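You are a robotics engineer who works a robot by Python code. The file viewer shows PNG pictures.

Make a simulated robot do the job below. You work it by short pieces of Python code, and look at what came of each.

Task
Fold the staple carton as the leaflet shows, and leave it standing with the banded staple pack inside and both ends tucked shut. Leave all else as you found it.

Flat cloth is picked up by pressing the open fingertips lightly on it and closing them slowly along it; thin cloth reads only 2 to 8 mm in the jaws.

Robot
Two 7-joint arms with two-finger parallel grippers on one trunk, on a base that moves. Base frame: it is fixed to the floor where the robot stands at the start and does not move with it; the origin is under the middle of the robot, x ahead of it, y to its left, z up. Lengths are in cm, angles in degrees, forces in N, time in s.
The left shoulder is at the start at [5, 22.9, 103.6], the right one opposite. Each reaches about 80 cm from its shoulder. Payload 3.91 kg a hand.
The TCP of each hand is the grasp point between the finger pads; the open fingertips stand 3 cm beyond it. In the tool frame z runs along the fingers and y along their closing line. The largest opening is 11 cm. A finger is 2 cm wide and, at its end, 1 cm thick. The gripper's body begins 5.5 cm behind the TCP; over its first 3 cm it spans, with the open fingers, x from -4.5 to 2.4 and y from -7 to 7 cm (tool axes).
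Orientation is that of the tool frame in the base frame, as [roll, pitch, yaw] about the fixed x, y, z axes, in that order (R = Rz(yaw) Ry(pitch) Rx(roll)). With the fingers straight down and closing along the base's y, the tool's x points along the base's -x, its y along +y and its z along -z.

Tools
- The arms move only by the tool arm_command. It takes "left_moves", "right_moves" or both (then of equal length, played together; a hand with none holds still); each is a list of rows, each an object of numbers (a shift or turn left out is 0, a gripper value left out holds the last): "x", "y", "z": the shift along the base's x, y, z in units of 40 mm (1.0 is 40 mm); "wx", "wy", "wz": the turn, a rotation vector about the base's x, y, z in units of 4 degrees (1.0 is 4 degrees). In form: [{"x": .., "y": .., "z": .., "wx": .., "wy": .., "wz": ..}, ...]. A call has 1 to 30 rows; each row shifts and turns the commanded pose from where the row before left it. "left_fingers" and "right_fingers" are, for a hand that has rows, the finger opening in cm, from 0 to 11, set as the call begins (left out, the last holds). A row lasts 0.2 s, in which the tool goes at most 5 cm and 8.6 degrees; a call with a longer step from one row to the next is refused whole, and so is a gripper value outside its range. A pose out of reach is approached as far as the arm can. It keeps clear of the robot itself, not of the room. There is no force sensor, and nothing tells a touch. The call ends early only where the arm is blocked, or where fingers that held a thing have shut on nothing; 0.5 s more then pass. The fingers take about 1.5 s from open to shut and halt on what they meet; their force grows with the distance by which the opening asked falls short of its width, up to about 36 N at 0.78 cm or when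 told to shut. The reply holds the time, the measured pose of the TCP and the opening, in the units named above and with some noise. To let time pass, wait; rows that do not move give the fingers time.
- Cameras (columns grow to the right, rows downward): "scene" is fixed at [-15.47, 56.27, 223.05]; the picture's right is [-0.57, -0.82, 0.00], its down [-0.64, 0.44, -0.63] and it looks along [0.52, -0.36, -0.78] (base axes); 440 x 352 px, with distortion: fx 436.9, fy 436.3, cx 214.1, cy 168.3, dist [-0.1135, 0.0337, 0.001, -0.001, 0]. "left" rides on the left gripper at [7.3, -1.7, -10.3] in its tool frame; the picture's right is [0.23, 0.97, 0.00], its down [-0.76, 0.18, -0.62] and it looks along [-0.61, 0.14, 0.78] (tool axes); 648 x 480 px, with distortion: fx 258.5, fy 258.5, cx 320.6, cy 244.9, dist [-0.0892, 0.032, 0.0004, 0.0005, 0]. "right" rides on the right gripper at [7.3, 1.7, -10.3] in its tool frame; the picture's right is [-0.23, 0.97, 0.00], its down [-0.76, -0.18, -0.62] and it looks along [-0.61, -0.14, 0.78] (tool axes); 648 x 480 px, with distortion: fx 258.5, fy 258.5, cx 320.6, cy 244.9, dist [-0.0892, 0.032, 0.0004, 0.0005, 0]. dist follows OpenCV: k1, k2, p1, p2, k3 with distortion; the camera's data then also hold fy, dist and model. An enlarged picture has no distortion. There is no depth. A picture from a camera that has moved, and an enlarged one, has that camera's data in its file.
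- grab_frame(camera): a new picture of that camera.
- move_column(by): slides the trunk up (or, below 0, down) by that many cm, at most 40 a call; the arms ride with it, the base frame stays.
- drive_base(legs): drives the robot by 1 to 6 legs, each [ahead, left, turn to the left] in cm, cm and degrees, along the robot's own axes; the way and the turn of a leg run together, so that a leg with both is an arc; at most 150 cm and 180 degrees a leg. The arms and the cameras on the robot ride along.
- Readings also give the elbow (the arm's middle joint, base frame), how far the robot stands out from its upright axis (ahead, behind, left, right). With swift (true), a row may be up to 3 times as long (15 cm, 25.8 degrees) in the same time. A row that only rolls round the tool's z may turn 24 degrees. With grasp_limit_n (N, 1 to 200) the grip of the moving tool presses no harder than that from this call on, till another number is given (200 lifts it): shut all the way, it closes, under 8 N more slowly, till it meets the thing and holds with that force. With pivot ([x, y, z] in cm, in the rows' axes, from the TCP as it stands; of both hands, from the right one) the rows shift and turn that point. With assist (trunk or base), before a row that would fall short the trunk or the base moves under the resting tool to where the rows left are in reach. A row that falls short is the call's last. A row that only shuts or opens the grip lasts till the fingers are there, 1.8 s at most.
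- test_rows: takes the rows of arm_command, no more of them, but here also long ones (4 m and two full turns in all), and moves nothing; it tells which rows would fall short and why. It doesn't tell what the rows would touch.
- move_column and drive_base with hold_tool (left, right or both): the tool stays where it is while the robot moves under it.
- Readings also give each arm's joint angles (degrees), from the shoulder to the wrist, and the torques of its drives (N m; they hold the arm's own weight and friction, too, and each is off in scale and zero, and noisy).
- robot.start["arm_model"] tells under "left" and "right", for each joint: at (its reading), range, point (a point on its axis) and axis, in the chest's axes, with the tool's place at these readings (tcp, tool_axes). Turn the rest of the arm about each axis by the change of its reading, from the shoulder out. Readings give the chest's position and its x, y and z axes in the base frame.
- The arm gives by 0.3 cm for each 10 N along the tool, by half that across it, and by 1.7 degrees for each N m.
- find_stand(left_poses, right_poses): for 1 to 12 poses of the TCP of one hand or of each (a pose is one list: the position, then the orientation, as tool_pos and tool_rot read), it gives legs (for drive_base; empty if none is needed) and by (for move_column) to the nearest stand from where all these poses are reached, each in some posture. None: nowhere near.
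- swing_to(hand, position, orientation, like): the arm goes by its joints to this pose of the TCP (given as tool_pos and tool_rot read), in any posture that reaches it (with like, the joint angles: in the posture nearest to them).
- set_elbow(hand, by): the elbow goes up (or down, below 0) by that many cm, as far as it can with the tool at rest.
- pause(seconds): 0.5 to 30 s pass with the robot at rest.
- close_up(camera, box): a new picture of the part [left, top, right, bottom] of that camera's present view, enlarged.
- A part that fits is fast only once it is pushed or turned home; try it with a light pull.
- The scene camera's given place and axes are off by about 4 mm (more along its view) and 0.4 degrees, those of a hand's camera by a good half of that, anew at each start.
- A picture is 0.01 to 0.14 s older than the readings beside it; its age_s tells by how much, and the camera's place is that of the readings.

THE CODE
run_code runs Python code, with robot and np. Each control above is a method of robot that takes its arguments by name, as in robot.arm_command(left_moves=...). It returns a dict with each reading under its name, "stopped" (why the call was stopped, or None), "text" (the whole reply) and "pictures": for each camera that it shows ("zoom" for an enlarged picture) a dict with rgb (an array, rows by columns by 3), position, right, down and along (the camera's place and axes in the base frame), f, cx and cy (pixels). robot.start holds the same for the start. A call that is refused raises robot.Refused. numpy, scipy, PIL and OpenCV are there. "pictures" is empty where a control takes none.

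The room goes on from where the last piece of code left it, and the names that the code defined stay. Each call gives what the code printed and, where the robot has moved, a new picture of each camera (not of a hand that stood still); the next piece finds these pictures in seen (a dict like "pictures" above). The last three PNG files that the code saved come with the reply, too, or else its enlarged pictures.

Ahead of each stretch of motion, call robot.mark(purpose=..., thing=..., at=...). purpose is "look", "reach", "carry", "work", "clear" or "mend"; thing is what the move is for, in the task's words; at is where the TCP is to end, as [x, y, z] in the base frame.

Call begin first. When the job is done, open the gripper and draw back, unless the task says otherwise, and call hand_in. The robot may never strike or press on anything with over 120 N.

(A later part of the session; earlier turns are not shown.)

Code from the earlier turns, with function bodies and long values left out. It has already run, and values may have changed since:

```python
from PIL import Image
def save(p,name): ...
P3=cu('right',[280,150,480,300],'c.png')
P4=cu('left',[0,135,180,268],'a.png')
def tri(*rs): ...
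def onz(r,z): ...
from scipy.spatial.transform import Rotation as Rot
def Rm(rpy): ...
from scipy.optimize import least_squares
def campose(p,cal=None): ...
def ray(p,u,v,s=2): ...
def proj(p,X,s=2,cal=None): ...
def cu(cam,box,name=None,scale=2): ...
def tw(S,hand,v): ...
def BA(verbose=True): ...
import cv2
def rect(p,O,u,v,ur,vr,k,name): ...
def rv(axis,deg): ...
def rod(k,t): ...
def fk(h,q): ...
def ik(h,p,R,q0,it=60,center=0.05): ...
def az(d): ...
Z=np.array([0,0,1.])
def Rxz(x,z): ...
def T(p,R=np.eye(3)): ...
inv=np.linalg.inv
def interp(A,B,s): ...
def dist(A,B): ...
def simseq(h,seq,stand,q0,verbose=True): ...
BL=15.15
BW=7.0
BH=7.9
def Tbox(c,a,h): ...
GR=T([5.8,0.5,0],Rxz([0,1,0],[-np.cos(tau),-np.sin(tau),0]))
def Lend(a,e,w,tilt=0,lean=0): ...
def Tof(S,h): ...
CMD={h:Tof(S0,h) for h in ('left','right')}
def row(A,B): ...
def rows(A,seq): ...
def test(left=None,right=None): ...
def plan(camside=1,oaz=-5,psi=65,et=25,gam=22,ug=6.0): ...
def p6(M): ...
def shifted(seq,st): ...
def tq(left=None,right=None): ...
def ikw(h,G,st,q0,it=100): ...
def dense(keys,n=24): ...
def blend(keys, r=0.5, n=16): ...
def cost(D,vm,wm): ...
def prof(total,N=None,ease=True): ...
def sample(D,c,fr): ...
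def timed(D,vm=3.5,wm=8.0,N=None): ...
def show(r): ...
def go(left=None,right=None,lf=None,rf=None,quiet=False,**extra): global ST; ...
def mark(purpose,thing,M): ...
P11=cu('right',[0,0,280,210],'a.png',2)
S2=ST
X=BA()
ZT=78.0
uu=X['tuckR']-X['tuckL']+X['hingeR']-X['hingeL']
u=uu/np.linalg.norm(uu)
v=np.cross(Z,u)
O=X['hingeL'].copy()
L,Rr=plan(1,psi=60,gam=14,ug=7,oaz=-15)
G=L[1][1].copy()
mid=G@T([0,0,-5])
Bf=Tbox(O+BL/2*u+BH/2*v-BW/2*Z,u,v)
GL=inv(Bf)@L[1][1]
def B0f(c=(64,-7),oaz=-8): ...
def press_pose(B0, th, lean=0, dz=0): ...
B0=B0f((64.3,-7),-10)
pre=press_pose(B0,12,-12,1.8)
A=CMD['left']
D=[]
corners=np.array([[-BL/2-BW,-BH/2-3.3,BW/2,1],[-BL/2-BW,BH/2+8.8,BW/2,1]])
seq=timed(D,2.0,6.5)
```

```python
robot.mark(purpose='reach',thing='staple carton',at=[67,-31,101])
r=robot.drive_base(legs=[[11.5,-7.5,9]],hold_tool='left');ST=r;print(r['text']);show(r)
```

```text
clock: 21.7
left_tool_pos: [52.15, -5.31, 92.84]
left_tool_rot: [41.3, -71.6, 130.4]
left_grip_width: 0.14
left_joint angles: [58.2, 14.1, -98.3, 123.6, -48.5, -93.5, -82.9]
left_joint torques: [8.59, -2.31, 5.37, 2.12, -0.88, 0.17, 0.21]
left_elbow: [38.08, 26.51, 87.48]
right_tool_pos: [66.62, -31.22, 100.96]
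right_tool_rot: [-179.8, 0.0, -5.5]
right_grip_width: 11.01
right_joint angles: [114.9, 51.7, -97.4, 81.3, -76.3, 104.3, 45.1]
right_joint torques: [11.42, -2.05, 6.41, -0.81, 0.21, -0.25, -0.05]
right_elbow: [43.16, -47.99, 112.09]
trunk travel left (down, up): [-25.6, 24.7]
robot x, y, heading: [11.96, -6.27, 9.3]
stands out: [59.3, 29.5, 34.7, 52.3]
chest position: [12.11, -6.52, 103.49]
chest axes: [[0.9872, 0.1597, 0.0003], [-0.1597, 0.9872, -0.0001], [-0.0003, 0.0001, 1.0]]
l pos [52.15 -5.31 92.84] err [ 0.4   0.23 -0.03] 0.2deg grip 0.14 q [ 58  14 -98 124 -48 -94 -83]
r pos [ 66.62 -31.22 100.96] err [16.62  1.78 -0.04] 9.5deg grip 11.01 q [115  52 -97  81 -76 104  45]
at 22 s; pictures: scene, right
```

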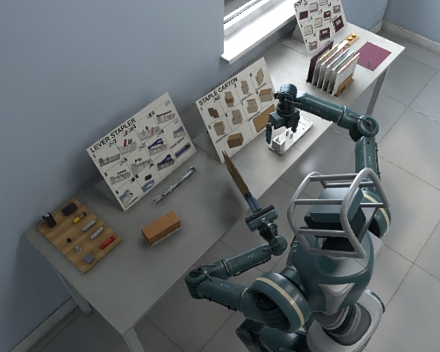

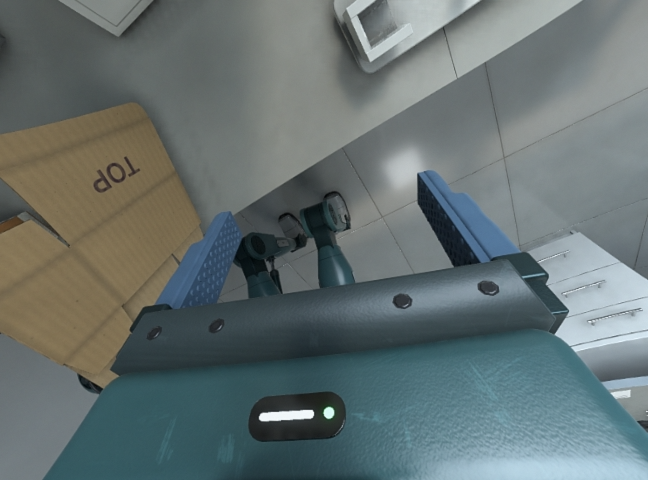

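```python
def Kn(sg):
    al=np.array([-0.607,0.1403*sg,0.7822]);al/=np.linalg.norm(al);ri=np.array([0.2252*sg,0.9743,0]);ri-=al*(ri@al);ri/=np.linalg.norm(ri)
    return T([7.3,-1.68*sg,-10.3],np.stack([ri,np.cross(al,ri),al],1))
K={'left':Kn(1),'right':Kn(-1)}
def camT(p):
    C=np.stack([p['right'],p['down'],p['along']],1).astype(float);U_,_,V_=np.linalg.svd(C);return T(p['position'],U_@V_)
def est(h):
    p=robot.grab_frame(camera=h)['pictures'][h]
    return interp(Tof(ST,h),camT(p)@inv(K[h]),0.5)
for h in ('left','right'):
    CMD[h]=est(h);print(h,CMD[h][:3,3])
D=dense([CMD['left'],press_pose(B0,12,-12,0.2)],6)+[press_pose(B0,th,-12*(90-th)/78,0.2) for th in np.linspace(13,55,30)]
seq=timed(D,0.8,4);print(len(seq),tq(left=seq))
mark('work','staple carton',seq[-1])
go(left=seq)
cu('scene',[190,150,280,222],'a.png',2);cu('right',[0,80,400,380],'b.png',1.5);
```

```text
left [52.17 -5.39 92.88]
right [ 66.59 -31.15 101.03]
9 every row is in reach
l pos [52.32 -1.82 88.68] err [-0.05  0.21  0.13] 0.5deg grip 0.14 q [  57   22 -104  123  -54  -90  -80]
r pos [ 66.63 -31.23 100.94] err [ 0.04 -0.08 -0.09] 0.1deg grip 11.01 q [115  52 -97  81 -76 104  45]
at 24 s; pictures: scene, left, a.png, b.png
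```

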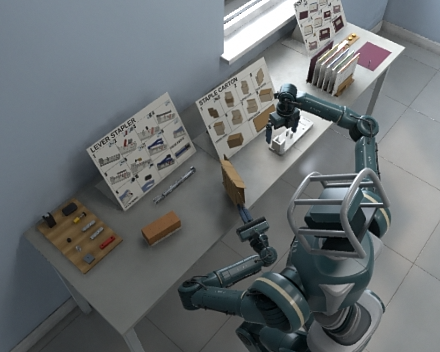

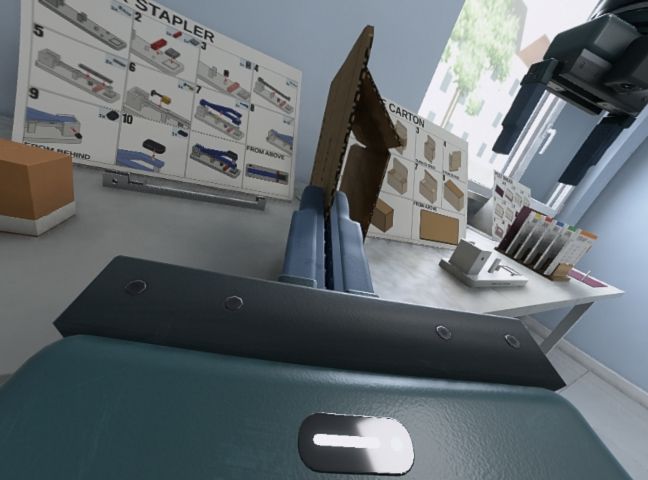

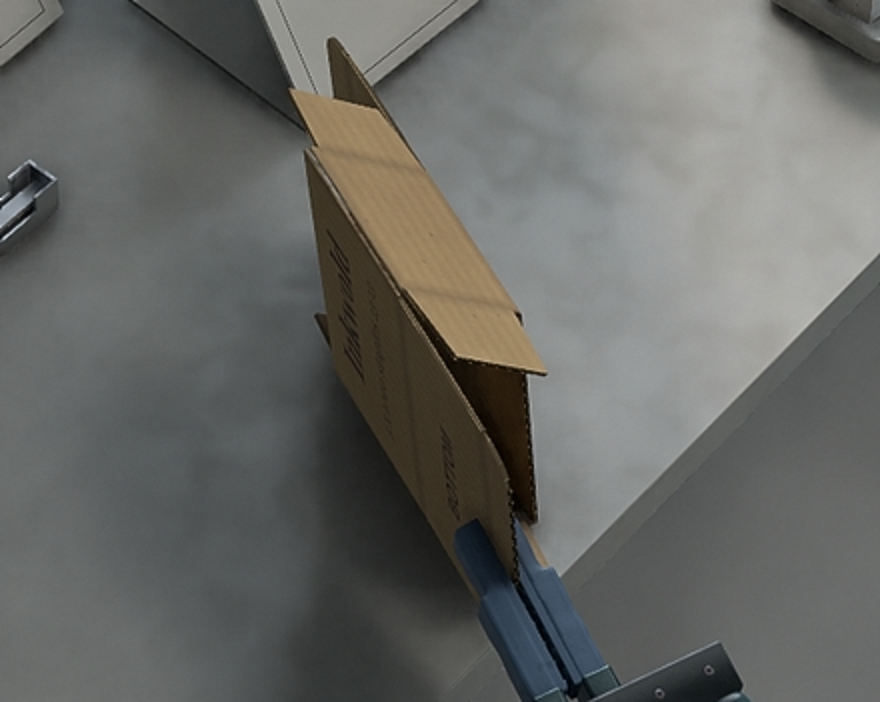

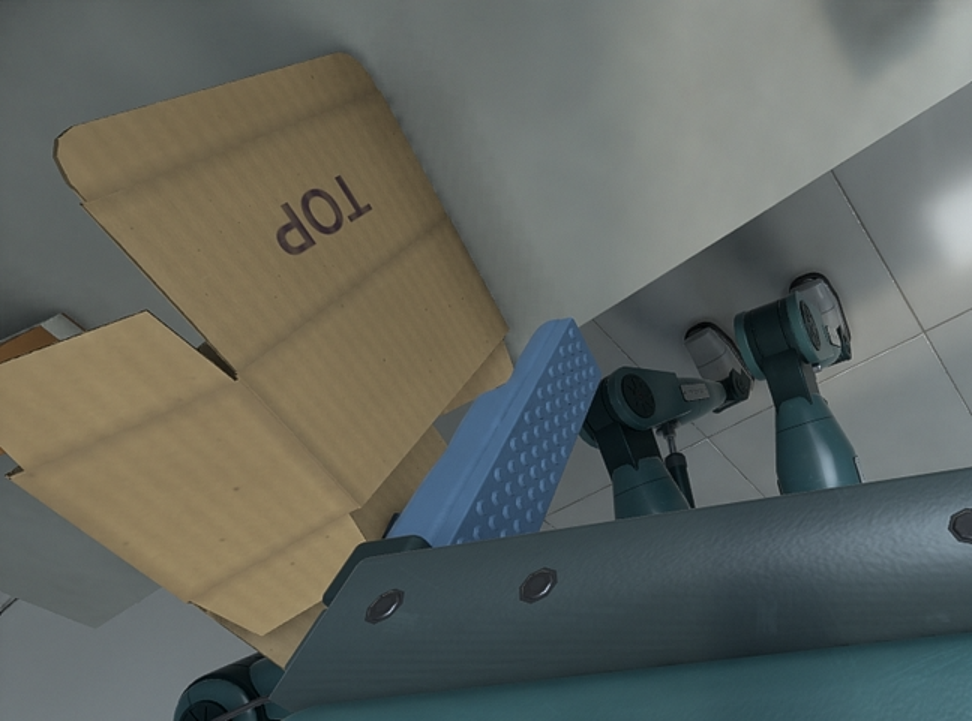

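```python
D=[press_pose(B0,th,-12*(90-th)/78,0.2) for th in np.linspace(55,90,30)]+[press_pose(B0,90,l,0.2) for l in np.linspace(0.5,17,20)]
s1=timed(D,0.8,4)
s2=timed([press_pose(B0,90,l,0.2) for l in np.linspace(17,1.6,20)],0.8,5)
print(tq(left=s1+s2))
mark('work','staple carton',s2[-1])
go(left=s1+[s1[-1]]+s2)
Pa=cu('scene',[190,150,280,222],'a.png',3);Pb=cu('right',[0,80,320,320],'b.png',2);Pc=cu('left',[260,10,540,220],'c.png',2)
```

```text
every row is in reach
l pos [52.39 -1.37 84.56] err [-0.07  0.17 -0.  ] 0.3deg grip 0.14 q [  57   23 -109  118  -58  -88  -80]
r pos [ 66.65 -31.23 100.94] err [ 0.06 -0.08 -0.09] 0.1deg grip 11.01 q [115  52 -97  81 -76 104  45]
at 28 s; pictures: scene, left, a.png, b.png, c.png
```

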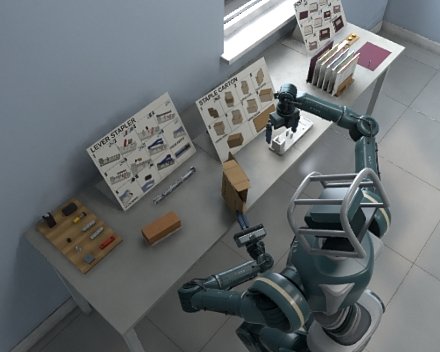

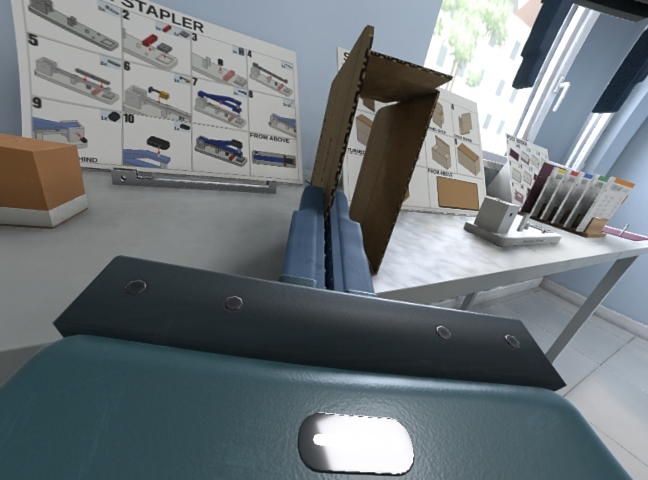

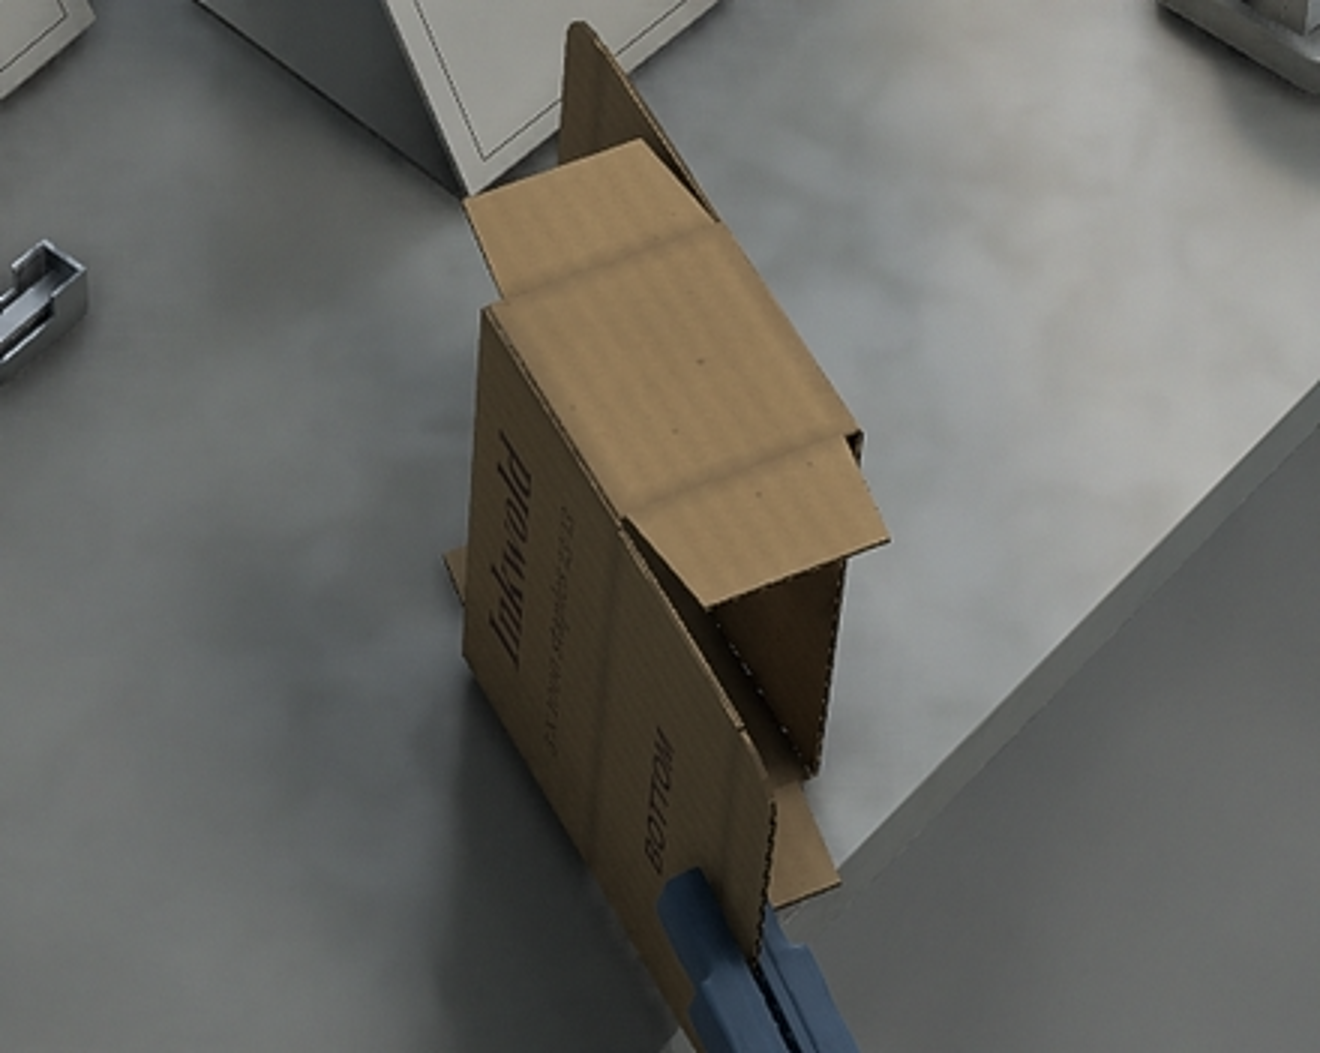

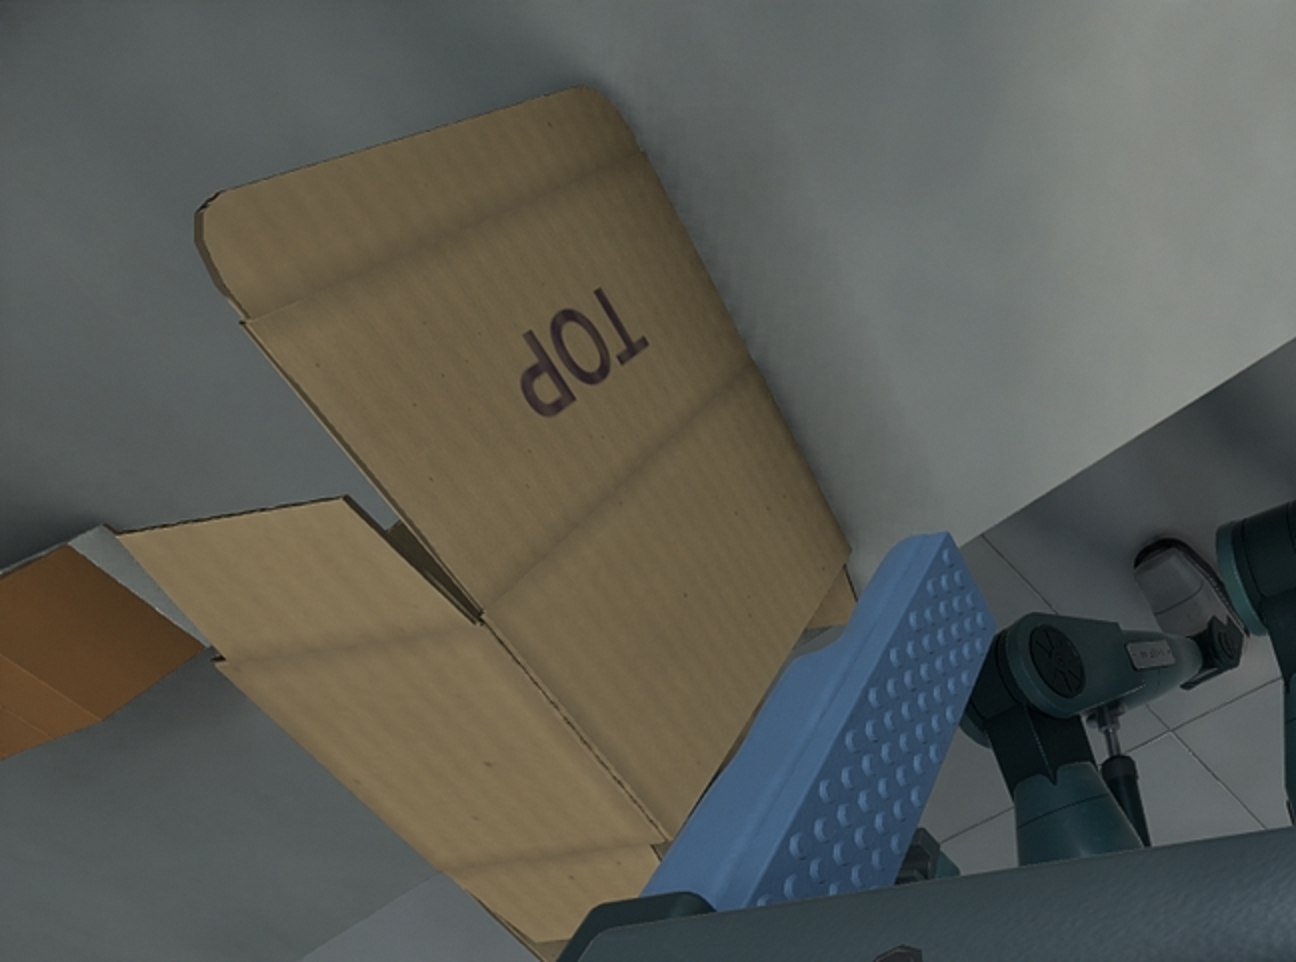

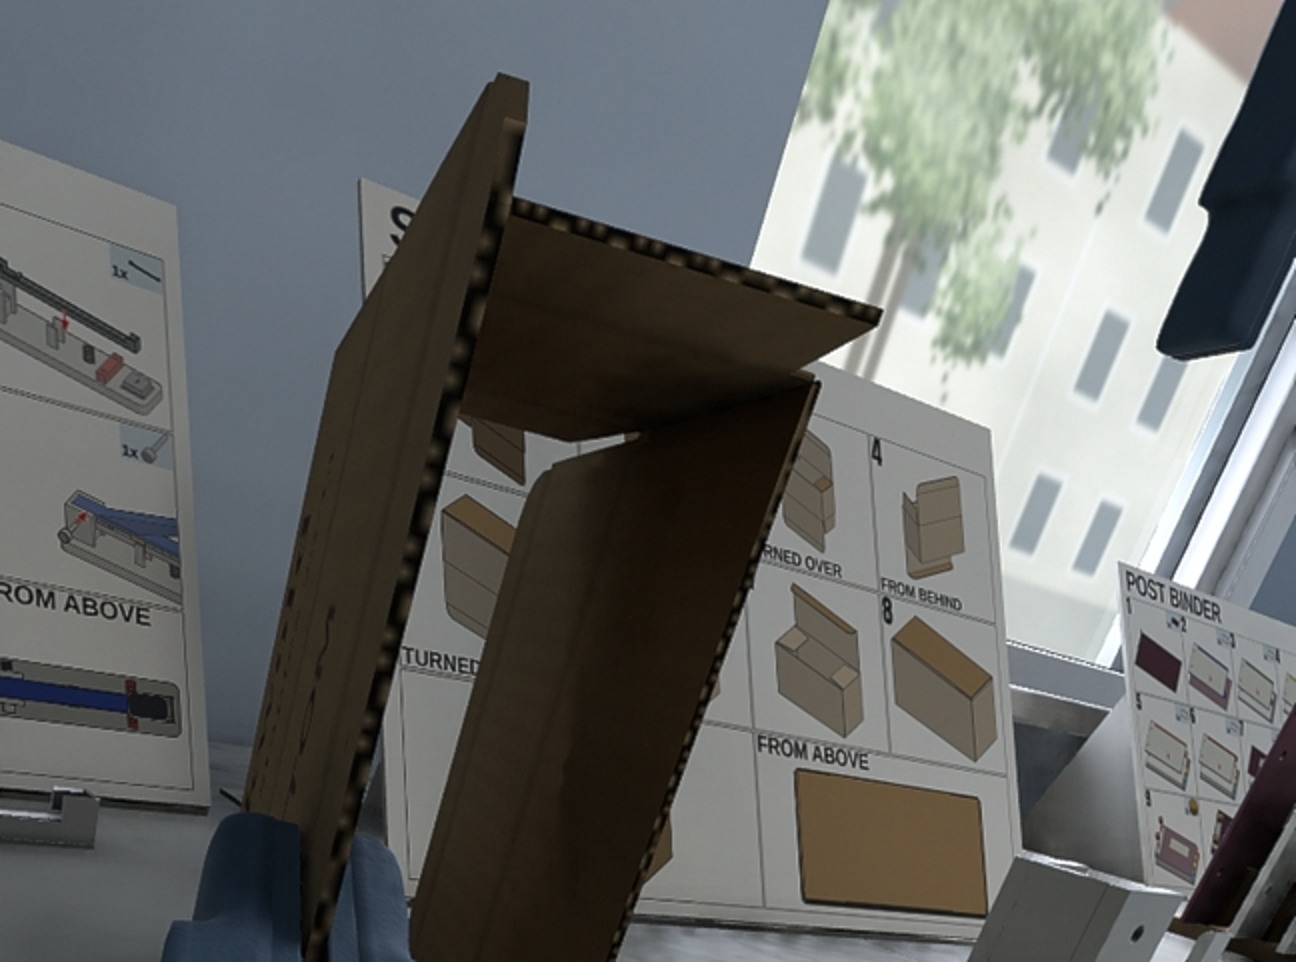

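```python
DIM=dict(L=15.2,W=7.0,H=8.0,t=0.18,lc=6.85,lw=15.05,tk=2.0,dl=3.35,dh=0.0,r0=0.1,r1=0.45,t0=0.7,t1=0.9)
ANG0=dict(sk=0,lidT=0,lidB=0,tkT=0,tkB=0,dTR=0,dTL=0,dBR=0,dBL=0)
def model(D):
    L,W,H,t=D['L'],D['W'],D['H'],D['t'];P={};E=[]
    sk=np.radians(D['sk']);A=np.array([1.,0,0])
    for en,sg in (('T',1),('B',-1)):
        e=np.array([0,sg,0.]);w=np.array([0,0,sg*1.]);s=sg*np.array([-np.sin(sk),0,np.cos(sk)])  # s: hinge wall -> tuck wall
        o=e*H/2-s*W/2
        fl=np.radians(D['lid'+en]);ft=fl+np.radians(D['tk'+en])
        d1=e*np.cos(fl)+w*np.sin(fl);n1=e*np.sin(fl)-w*np.cos(fl);d2=e*np.cos(ft)+w*np.sin(ft);n2=e*np.sin(ft)-w*np.cos(ft)
        for sd,sa in (('R',1),('L',-1)):
            no=sa*np.array([np.cos(sk),0,np.sin(sk)]);c=o+A*sa*L/2
            fd=np.radians(D['d'+en+sd]);dd=e*np.cos(fd)-no*np.sin(fd);nd=no*np.cos(fd)+e*np.sin(fd)
            for io,k in (('i',0),('o',t)):
                n=lambda x:en+sd+x+io
                P[n('hw')]=c-w*k;P[n('tw')]=c+s*W+w*k     # hinge wall, tuck wall corners
                P[n('sh')]=c+no*k-e*D['dh'];P[n('st')]=c+s*W+no*k-e*D['dh']   # side panel corners
                c2=c-e*D['dh']
                P[n('r0')]=c2+s*D['r0']+nd*k;P[n('r1')]=c2+s*(W-D['r1'])+nd*k
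                P[n('d0')]=c2+s*D['t0']+dd*D['dl']+nd*k;P[n('d1')]=c2+s*(W-D['t1'])+dd*D['dl']+nd*k
                c3=o+A*sa*D['lw']/2
                P[n('l0')]=c3+n1*k;P[n('l1')]=c3+d1*D['lc']+n1*k
                c4=c3+d1*D['lc']+n2*k
                P[n('k0')]=c4-A*sa*0.1;P[n('k1')]=c4-A*sa*0.2+d2*1.0;P[n('k2')]=c4-A*sa*0.65+d2*1.7;P[n('k3')]=c4-A*sa*1.5+d2*D['tk']
                E+=[(n(x),n(y)) for x,y in (('sh','st'),('r0','d0'),('d0','d1'),('d1','r1'),('l0','l1'),('k0','k1'),('k1','k2'),('k2','k3'))]
        for io in 'io': E+=[(en+'R'+x+io,en+'L'+x+io) for x in ('hw','tw','l1','k3')]
    for sd in 'RL':
        E+=[('T'+sd+'hwo','B'+sd+'two'),('T'+sd+'two','B'+sd+'hwo')]
    return P,E
def tp(M,x): return np.asarray(x)@M[:3,:3].T+M[:3,3]
def dT(x): return T(x[:3],Rot.from_rotvec(np.radians(x[3:6])).as_matrix())
def fitbox(views,B,D,free,sigv=None,sigB=(3,10),verbose=True):
    # views: list of (pic,scale,{name or (name,name): uv}); each view has its own small pose offset
    fr=list(free);nv=len(views);sigv=sigv or [(0.15,0.2)]*nv
    def f(x,ret=False):
        D2=dict(D);D2.update({k:D[k]+x[6+i] for i,k in enumerate(fr)});P,_=model(D2);Bn=B@dT(x[:6])
        r=[x[:3]/sigB[0],x[3:6]/sigB[1],np.array([x[6+i]/free[k] for i,k in enumerate(fr)])];Bs=[];rep=[]
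        for j,(p,s,obs) in enumerate(views):
            y=x[6+len(fr)+6*j:][:6];Bj=Bn@dT(y);Bs.append(Bj);r+=[y[:3]/sigv[j][0],y[3:]/sigv[j][1]]
            for k,uv in (obs.items() if isinstance(obs,dict) else obs):
                if isinstance(k,tuple):
                    a,b=proj(p,tp(Bj,P[k[0]]),s),proj(p,tp(Bj,P[k[1]]),s);d=(b-a)/np.linalg.norm(b-a);e=np.array([d[0]*(uv[1]-a[1])-d[1]*(uv[0]-a[0])])
                else: e=proj(p,tp(Bj,P[k]),s)-uv
                r.append(e/2);rep.append((j,k,np.round(e,1)))
        return (Bn,D2,Bs,rep) if ret else np.concatenate(r)
    s=least_squares(f,np.zeros(6+len(fr)+6*nv),loss='soft_l1',f_scale=2);Bn,D2,Bs,rep=f(s.x,True)
    sd=np.sqrt(np.diag(np.linalg.pinv(s.jac.T@s.jac)))
    if verbose:
        print('cost %.1f'%s.cost,'dB',s.x[:6],'+-',sd[:6]);print({k:(round(float(D2[k]),2),round(float(sd[6+i]),2)) for i,k in enumerate(fr)})
        print('views',s.x[6+len(fr):].reshape(-1,6));print('bad',[x for x in rep if np.abs(x[2]).max()>4])
    return Bn,D2,Bs
def overlay(p,B,D,name,s=2,extra=None):
    im=cv2.resize(np.asarray(p['rgb']).astype('uint8'),None,fx=s,fy=s,interpolation=cv2.INTER_CUBIC);P,E=model(D)
    im=(255*(im/255.)**0.7).astype('uint8')
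    for a,b in E:
        pa,pb=proj(p,tp(B,P[a]),s),proj(p,tp(B,P[b]),s)
        if np.abs(np.r_[pa,pb]).max()<2e4: cv2.line(im,tuple(int(x*16) for x in pa),tuple(int(x*16) for x in pb),(0,255,0) if a[-1]=='o' else (255,60,60),1,cv2.LINE_AA,4)
    Image.fromarray(im).save(name)
V_open=[(Pa,3,{'TRtwo':(482,310),'BRhwo':(619,531),'TLtwo':(463,652),'TRsho':(720,222),'BRsto':(859,430),'TRd1o':(466,200),'TRd0o':(642,138),'BRd0o':(706,605),'BRd1o':(889,539),'BLd1i':(841,881),'BLtwo':(817,772),'BRl1o':(740,729),'TLd1i':(443,554),'BRr1o':(846,437)}),
(Pb,2,{'TRl1o':(246,322),'TLl1o':(645,151),'BLtwo':(851,550),'TRhwo':(484,613),'TRsto':(215,662),'TRd1o':(117,533),'TRd0o':(344,498),'BRr1o':(651,846)}),
(Pc,2,{'BRd1o':(881,310),'BRd1i':(877,325),'BRtwo':(821,384),'BRtwi':(811,381),'TRtwo':(336,351),'TRd0i':(573,441),'TRl1i':(553,464),'BRl1o':(489,82),('BRtwo','BLtwo'):(620,958)})]
D0=dict(DIM,**ANG0)
Bo,Do,Bs=fitbox(V_open,B0,D0,dict(sk=10,lidT=30,lidB=10,L=0.08,W=0.2,H=0.08,lc=0.1,lw=0.08,dl=0.1,dh=0.2,r1=0.2,t0=0.2,t1=0.2,t=0.02,dTR=1,dBR=1),sigv=[(0.3,0.3),(0.2,0.3),(0.2,0.3)])
print(Bo);overlay(Pa,Bs[0],Do,'a.png',3)
```

```text
cost 16.6 dB [ 0.13 -0.19 -0.11  0.69  1.68 -0.18] +- [0.15 0.15 0.13 0.29 0.23 0.2 ]
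{'sk': (0.26, 0.3), 'lidT': (-0.35, 0.54), 'lidB': (-0.98, 0.54), 'L': (15.21, 0.05), 'W': (6.77, 0.04), 'H': (7.91, 0.05), 'lc': (6.85, 0.04), 'lw': (15.09, 0.06), 'dl': (3.4, 0.03), 'dh': (0.07, 0.04), 'r1': (0.37, 0.05), 't0': (0.53, 0.05), 't1': (0.92, 0.03), 't': (0.18, 0.01), 'dTR': (-0.58, 0.5), 'dBR': (0.02, 0.39)}
views [[ 0.08  0.02  0.08  0.25  0.2   0.08]
 [-0.09 -0.11 -0.01 -0.01 -0.01 -0.03]
 [ 0.06  0.09 -0.02 -0.24 -0.19 -0.05]]
bad [(0, 'BRhwo', array([ 0.7, -4.1]))]
[[-0.01  0.99  0.16 64.09]
 [-0.03 -0.16  0.99 -7.08]
 [ 1.    0.    0.03 85.79]
 [ 0.    0.    0.    1.  ]]
at 28 s; pictures: a.png
```

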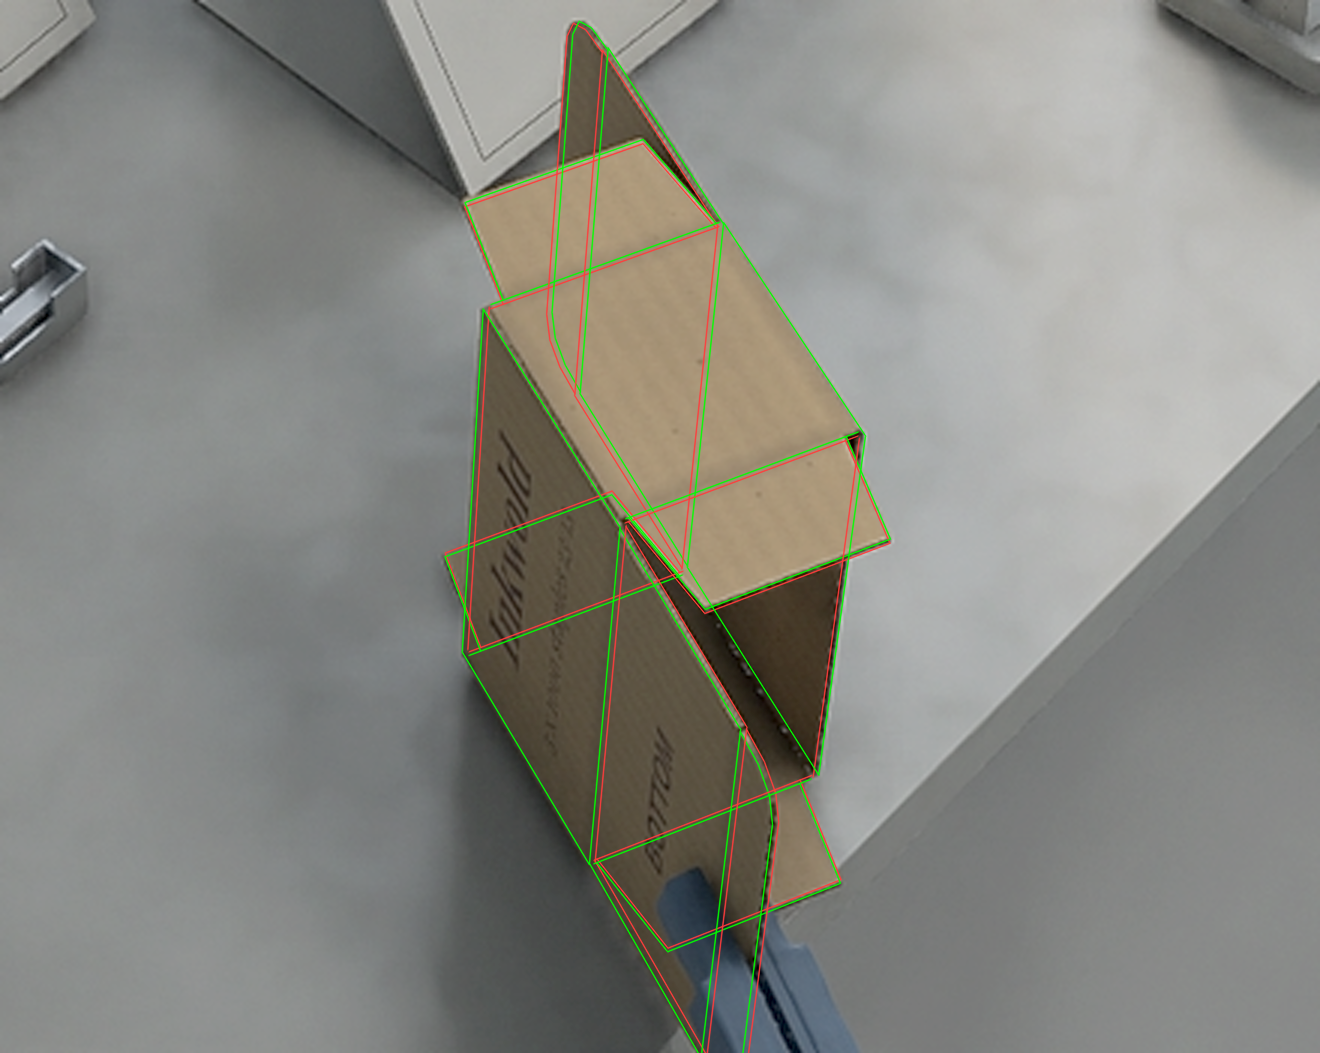

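```python
G=Bo@GR
seq=timed(blend([CMD['right'],G@T([0,0,-8.5]),G],[(0.2,0.45)]),2.8,6)
print(len(seq),tq(right=seq))
for M in seq: print(tp(inv(Bo)@M,[[1,-5.5,3],[1,5.5,3]]).ravel())
mark('reach','staple carton',G)
go(right=seq)
Pa=cu('scene',[190,140,290,220],'a.png',3);Pb=cu('right',[130,40,530,340],'b.png',2);Pc=cu('left',[260,10,540,220],'c.png',2)
```

```text
12 every row is in reach
[ 12.63   6.79 -16.07  12.89   7.46 -27.04]
[ 12.4    6.3  -13.35  12.62   6.89 -24.33]
[ 12.17   5.81 -10.62  12.35   6.31 -21.61]
[ 11.95   5.31  -7.9   12.09   5.74 -18.89]
[ 11.72   4.82  -5.18  11.83   5.16 -16.17]
[ 11.5    4.33  -2.46  11.57   4.58 -13.45]
[ 11.28   3.84   0.27  11.32   4.   -10.73]
[10.82  3.29  2.94 10.84  3.37 -8.06]
[ 9.22  2.53  5.    9.22  2.55 -6.  ]
[ 6.65  1.76  5.5   6.65  1.76 -5.5 ]
[ 3.98  1.05  5.5   3.98  1.05 -5.5 ]
[ 2.64  0.69  5.5   2.64  0.69 -5.5 ]
l pos [52.38 -1.38 84.56] err [-0.08  0.16 -0.  ] 0.3deg grip 0.14 q [  57   23 -109  118  -58  -88  -80]
r pos [64.38 -7.27 91.45] err [-0.16  0.05 -0.14] 0.4deg grip 11.01 q [101  21 -97  69 -65  95  66]
at 31 s; pictures: scene, right, a.png, b.png, c.png
```

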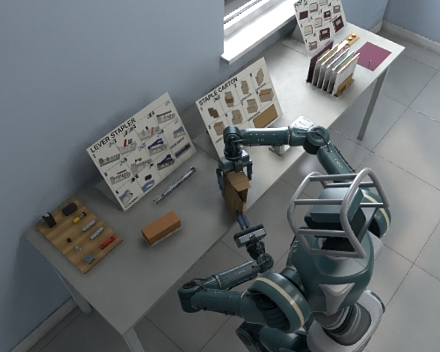

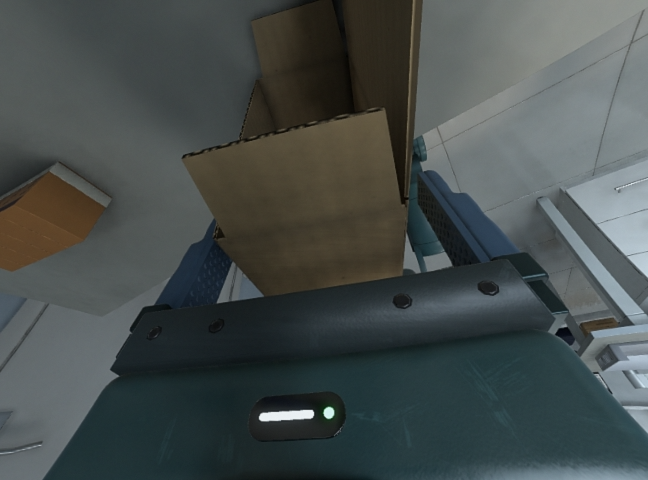

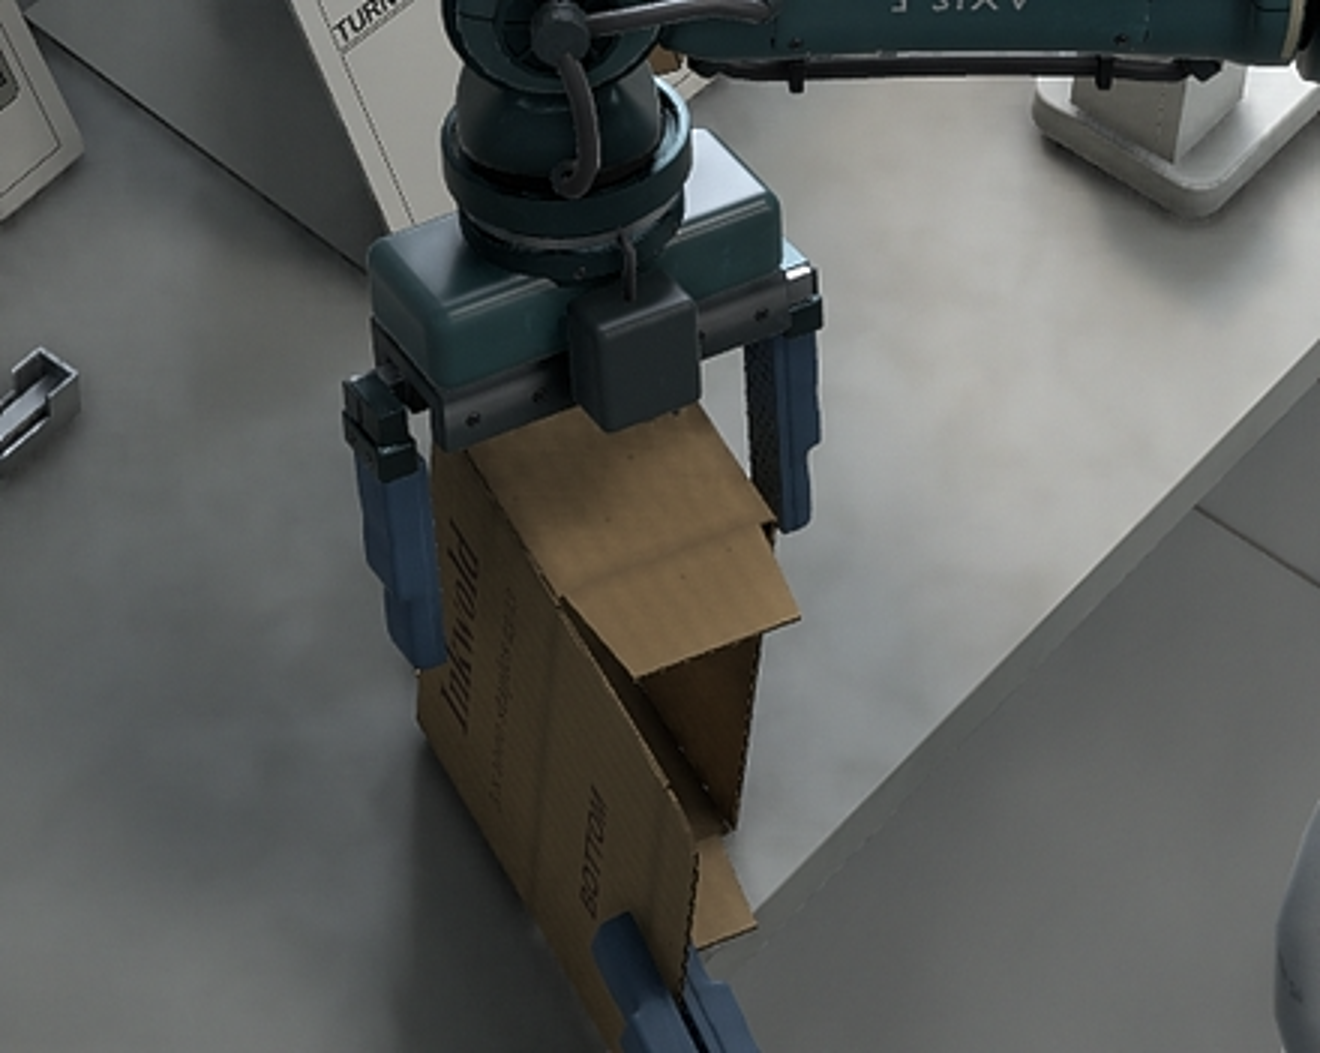

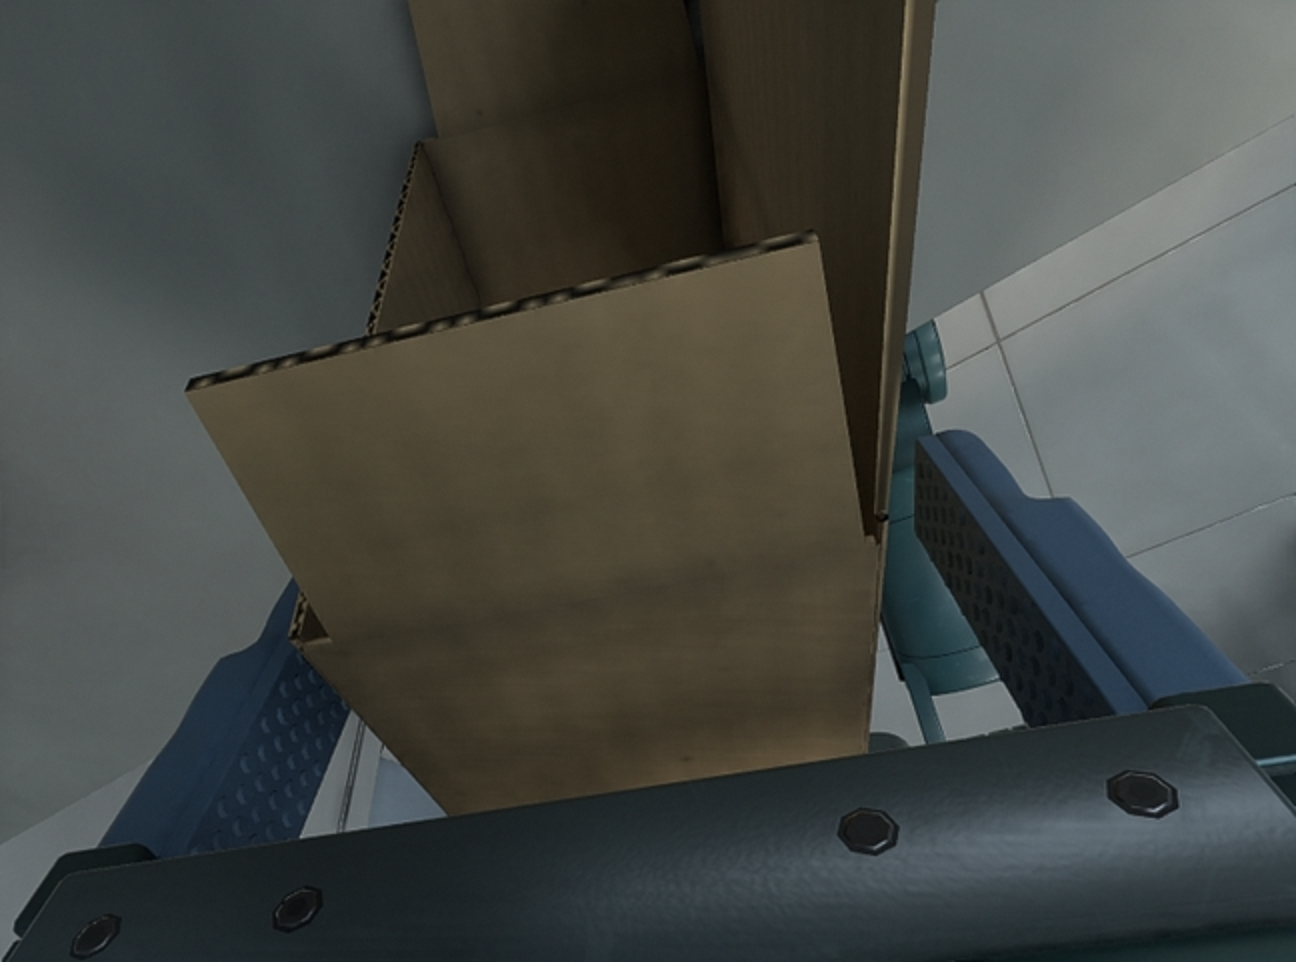

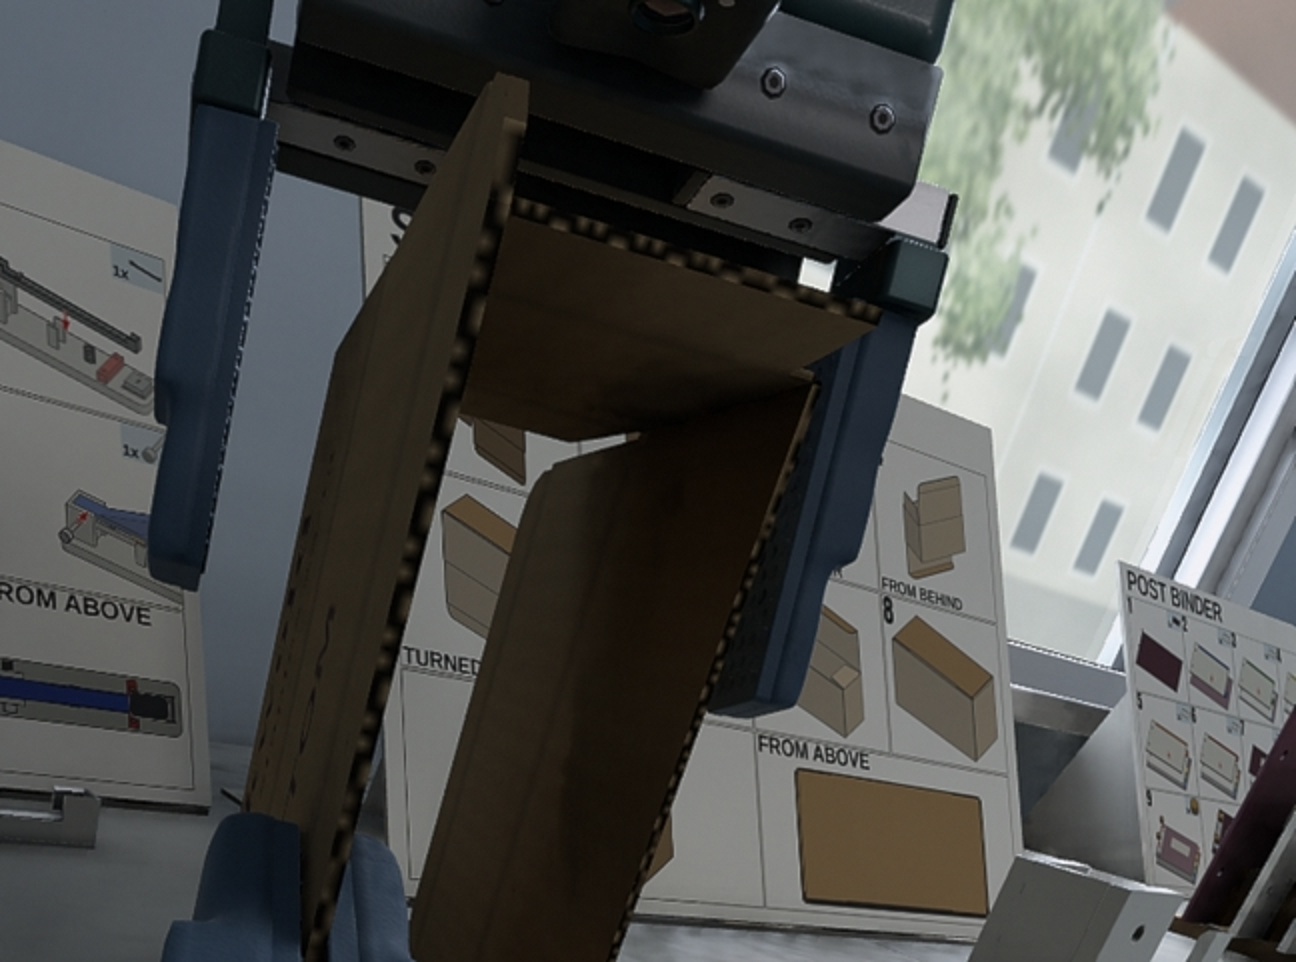

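```python
def intool(p,M=np.eye(4)):
    q=dict(p);C=M@K[p['cam']];q['position']=C[:3,3];q['right'],q['down'],q['along']=C[:3,0],C[:3,1],C[:3,2];return q
obsR={'TRd1o':(186,393),'TRd1i':(190,380),'TRd0o':(819,240),'TRd0i':(814,229),'TRr1o':(331,643),'TRsto':(301,650),'TRtwo':(289,638),'TLtwo':(418,142),'TRl0o':(888,516),'TRl0i':(875,518),'TRr0o':(867,541),('TRl0o','TRl1o'):(937,0),('TRl0i','TRl1i'):(908,0),('TRtwo','TLtwo'):(366,333),('TLr1i','TLd1i'):(407,0),'TLr1i':(438,137)}
Bt,Dt,Bs=fitbox([(intool(Pb),2,obsR)],inv(GR),Do,dict(sk=0.5,lidT=3,dh=0.1,r0=0.1,r1=0.1,t0=0.1,t1=0.1,dTR=1,dTL=1,W=0.05),sigv=[(0.01,0.01)])
print(inv(Bt),GR);overlay(intool(Pb),Bt,Dt,'a.png')
```

```text
cost 4.3 dB [ 0.25  0.04 -0.03 -0.18  0.3   0.24] +- [0.04 0.03 0.03 0.31 0.15 0.15]
{'sk': (-0.19, 0.39), 'lidT': (-0.16, 0.38), 'dh': (0.06, 0.02), 'r0': (0.12, 0.03), 'r1': (0.37, 0.03), 't0': (0.62, 0.03), 't1': (0.9, 0.03), 'dTR': (-0.67, 0.71), 'dTL': (0.11, 1.0), 'W': (6.78, 0.04)}
views [[ 0.  0. -0. -0.  0.  0.]]
bad []
[[-0.25  0.01 -0.97  5.56]
 [ 0.97  0.   -0.25  0.44]
 [ 0.   -1.   -0.01  0.06]
 [ 0.    0.    0.    1.  ]] [[-0.26 -0.   -0.97  5.8 ]
 [ 0.97  0.   -0.26  0.5 ]
 [ 0.   -1.    0.    0.  ]
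 [ 0.    0.    0.    1.  ]]
at 31 s; pictures: a.png
```

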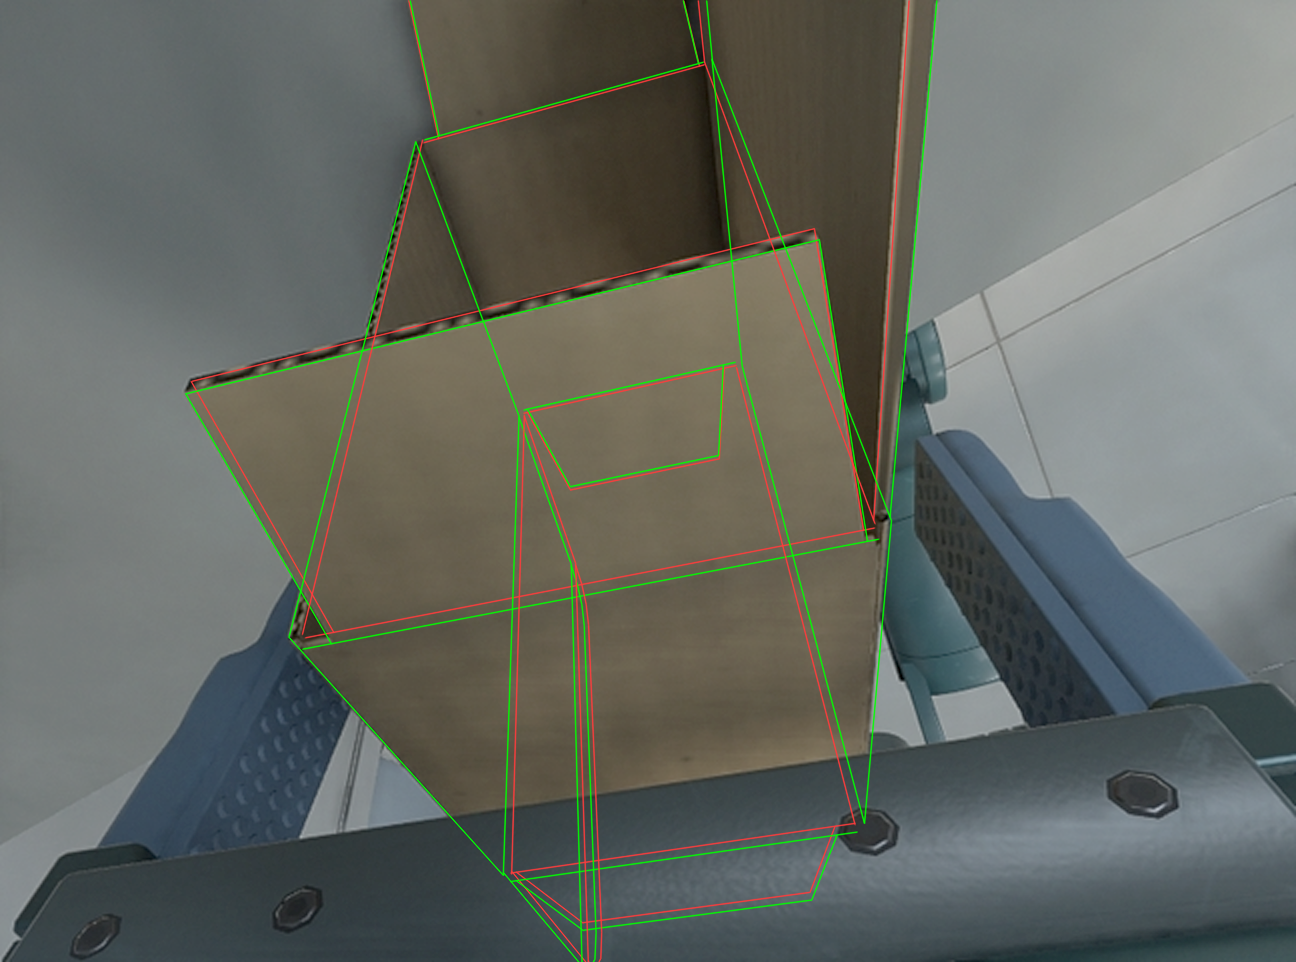

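```python
mark('reach','staple carton',CMD['right'])
go(right=[CMD['right']],rf=0,grasp_limit_n=14)
Pb=cu('right',[130,40,530,340],None,2);overlay(intool(Pb),Bt,Dt,'a.png')
```

```text
l pos [52.38 -1.38 84.57] err [-0.08  0.16  0.01] 0.3deg grip 0.14 q [  57   23 -109  118  -58  -88  -80]
r pos [64.54 -7.34 91.51] err [ 0.   -0.02 -0.08] 0.4deg grip 7.21 q [101  21 -97  69 -65  95  66]
at 33 s; pictures: scene, right, a.png
```

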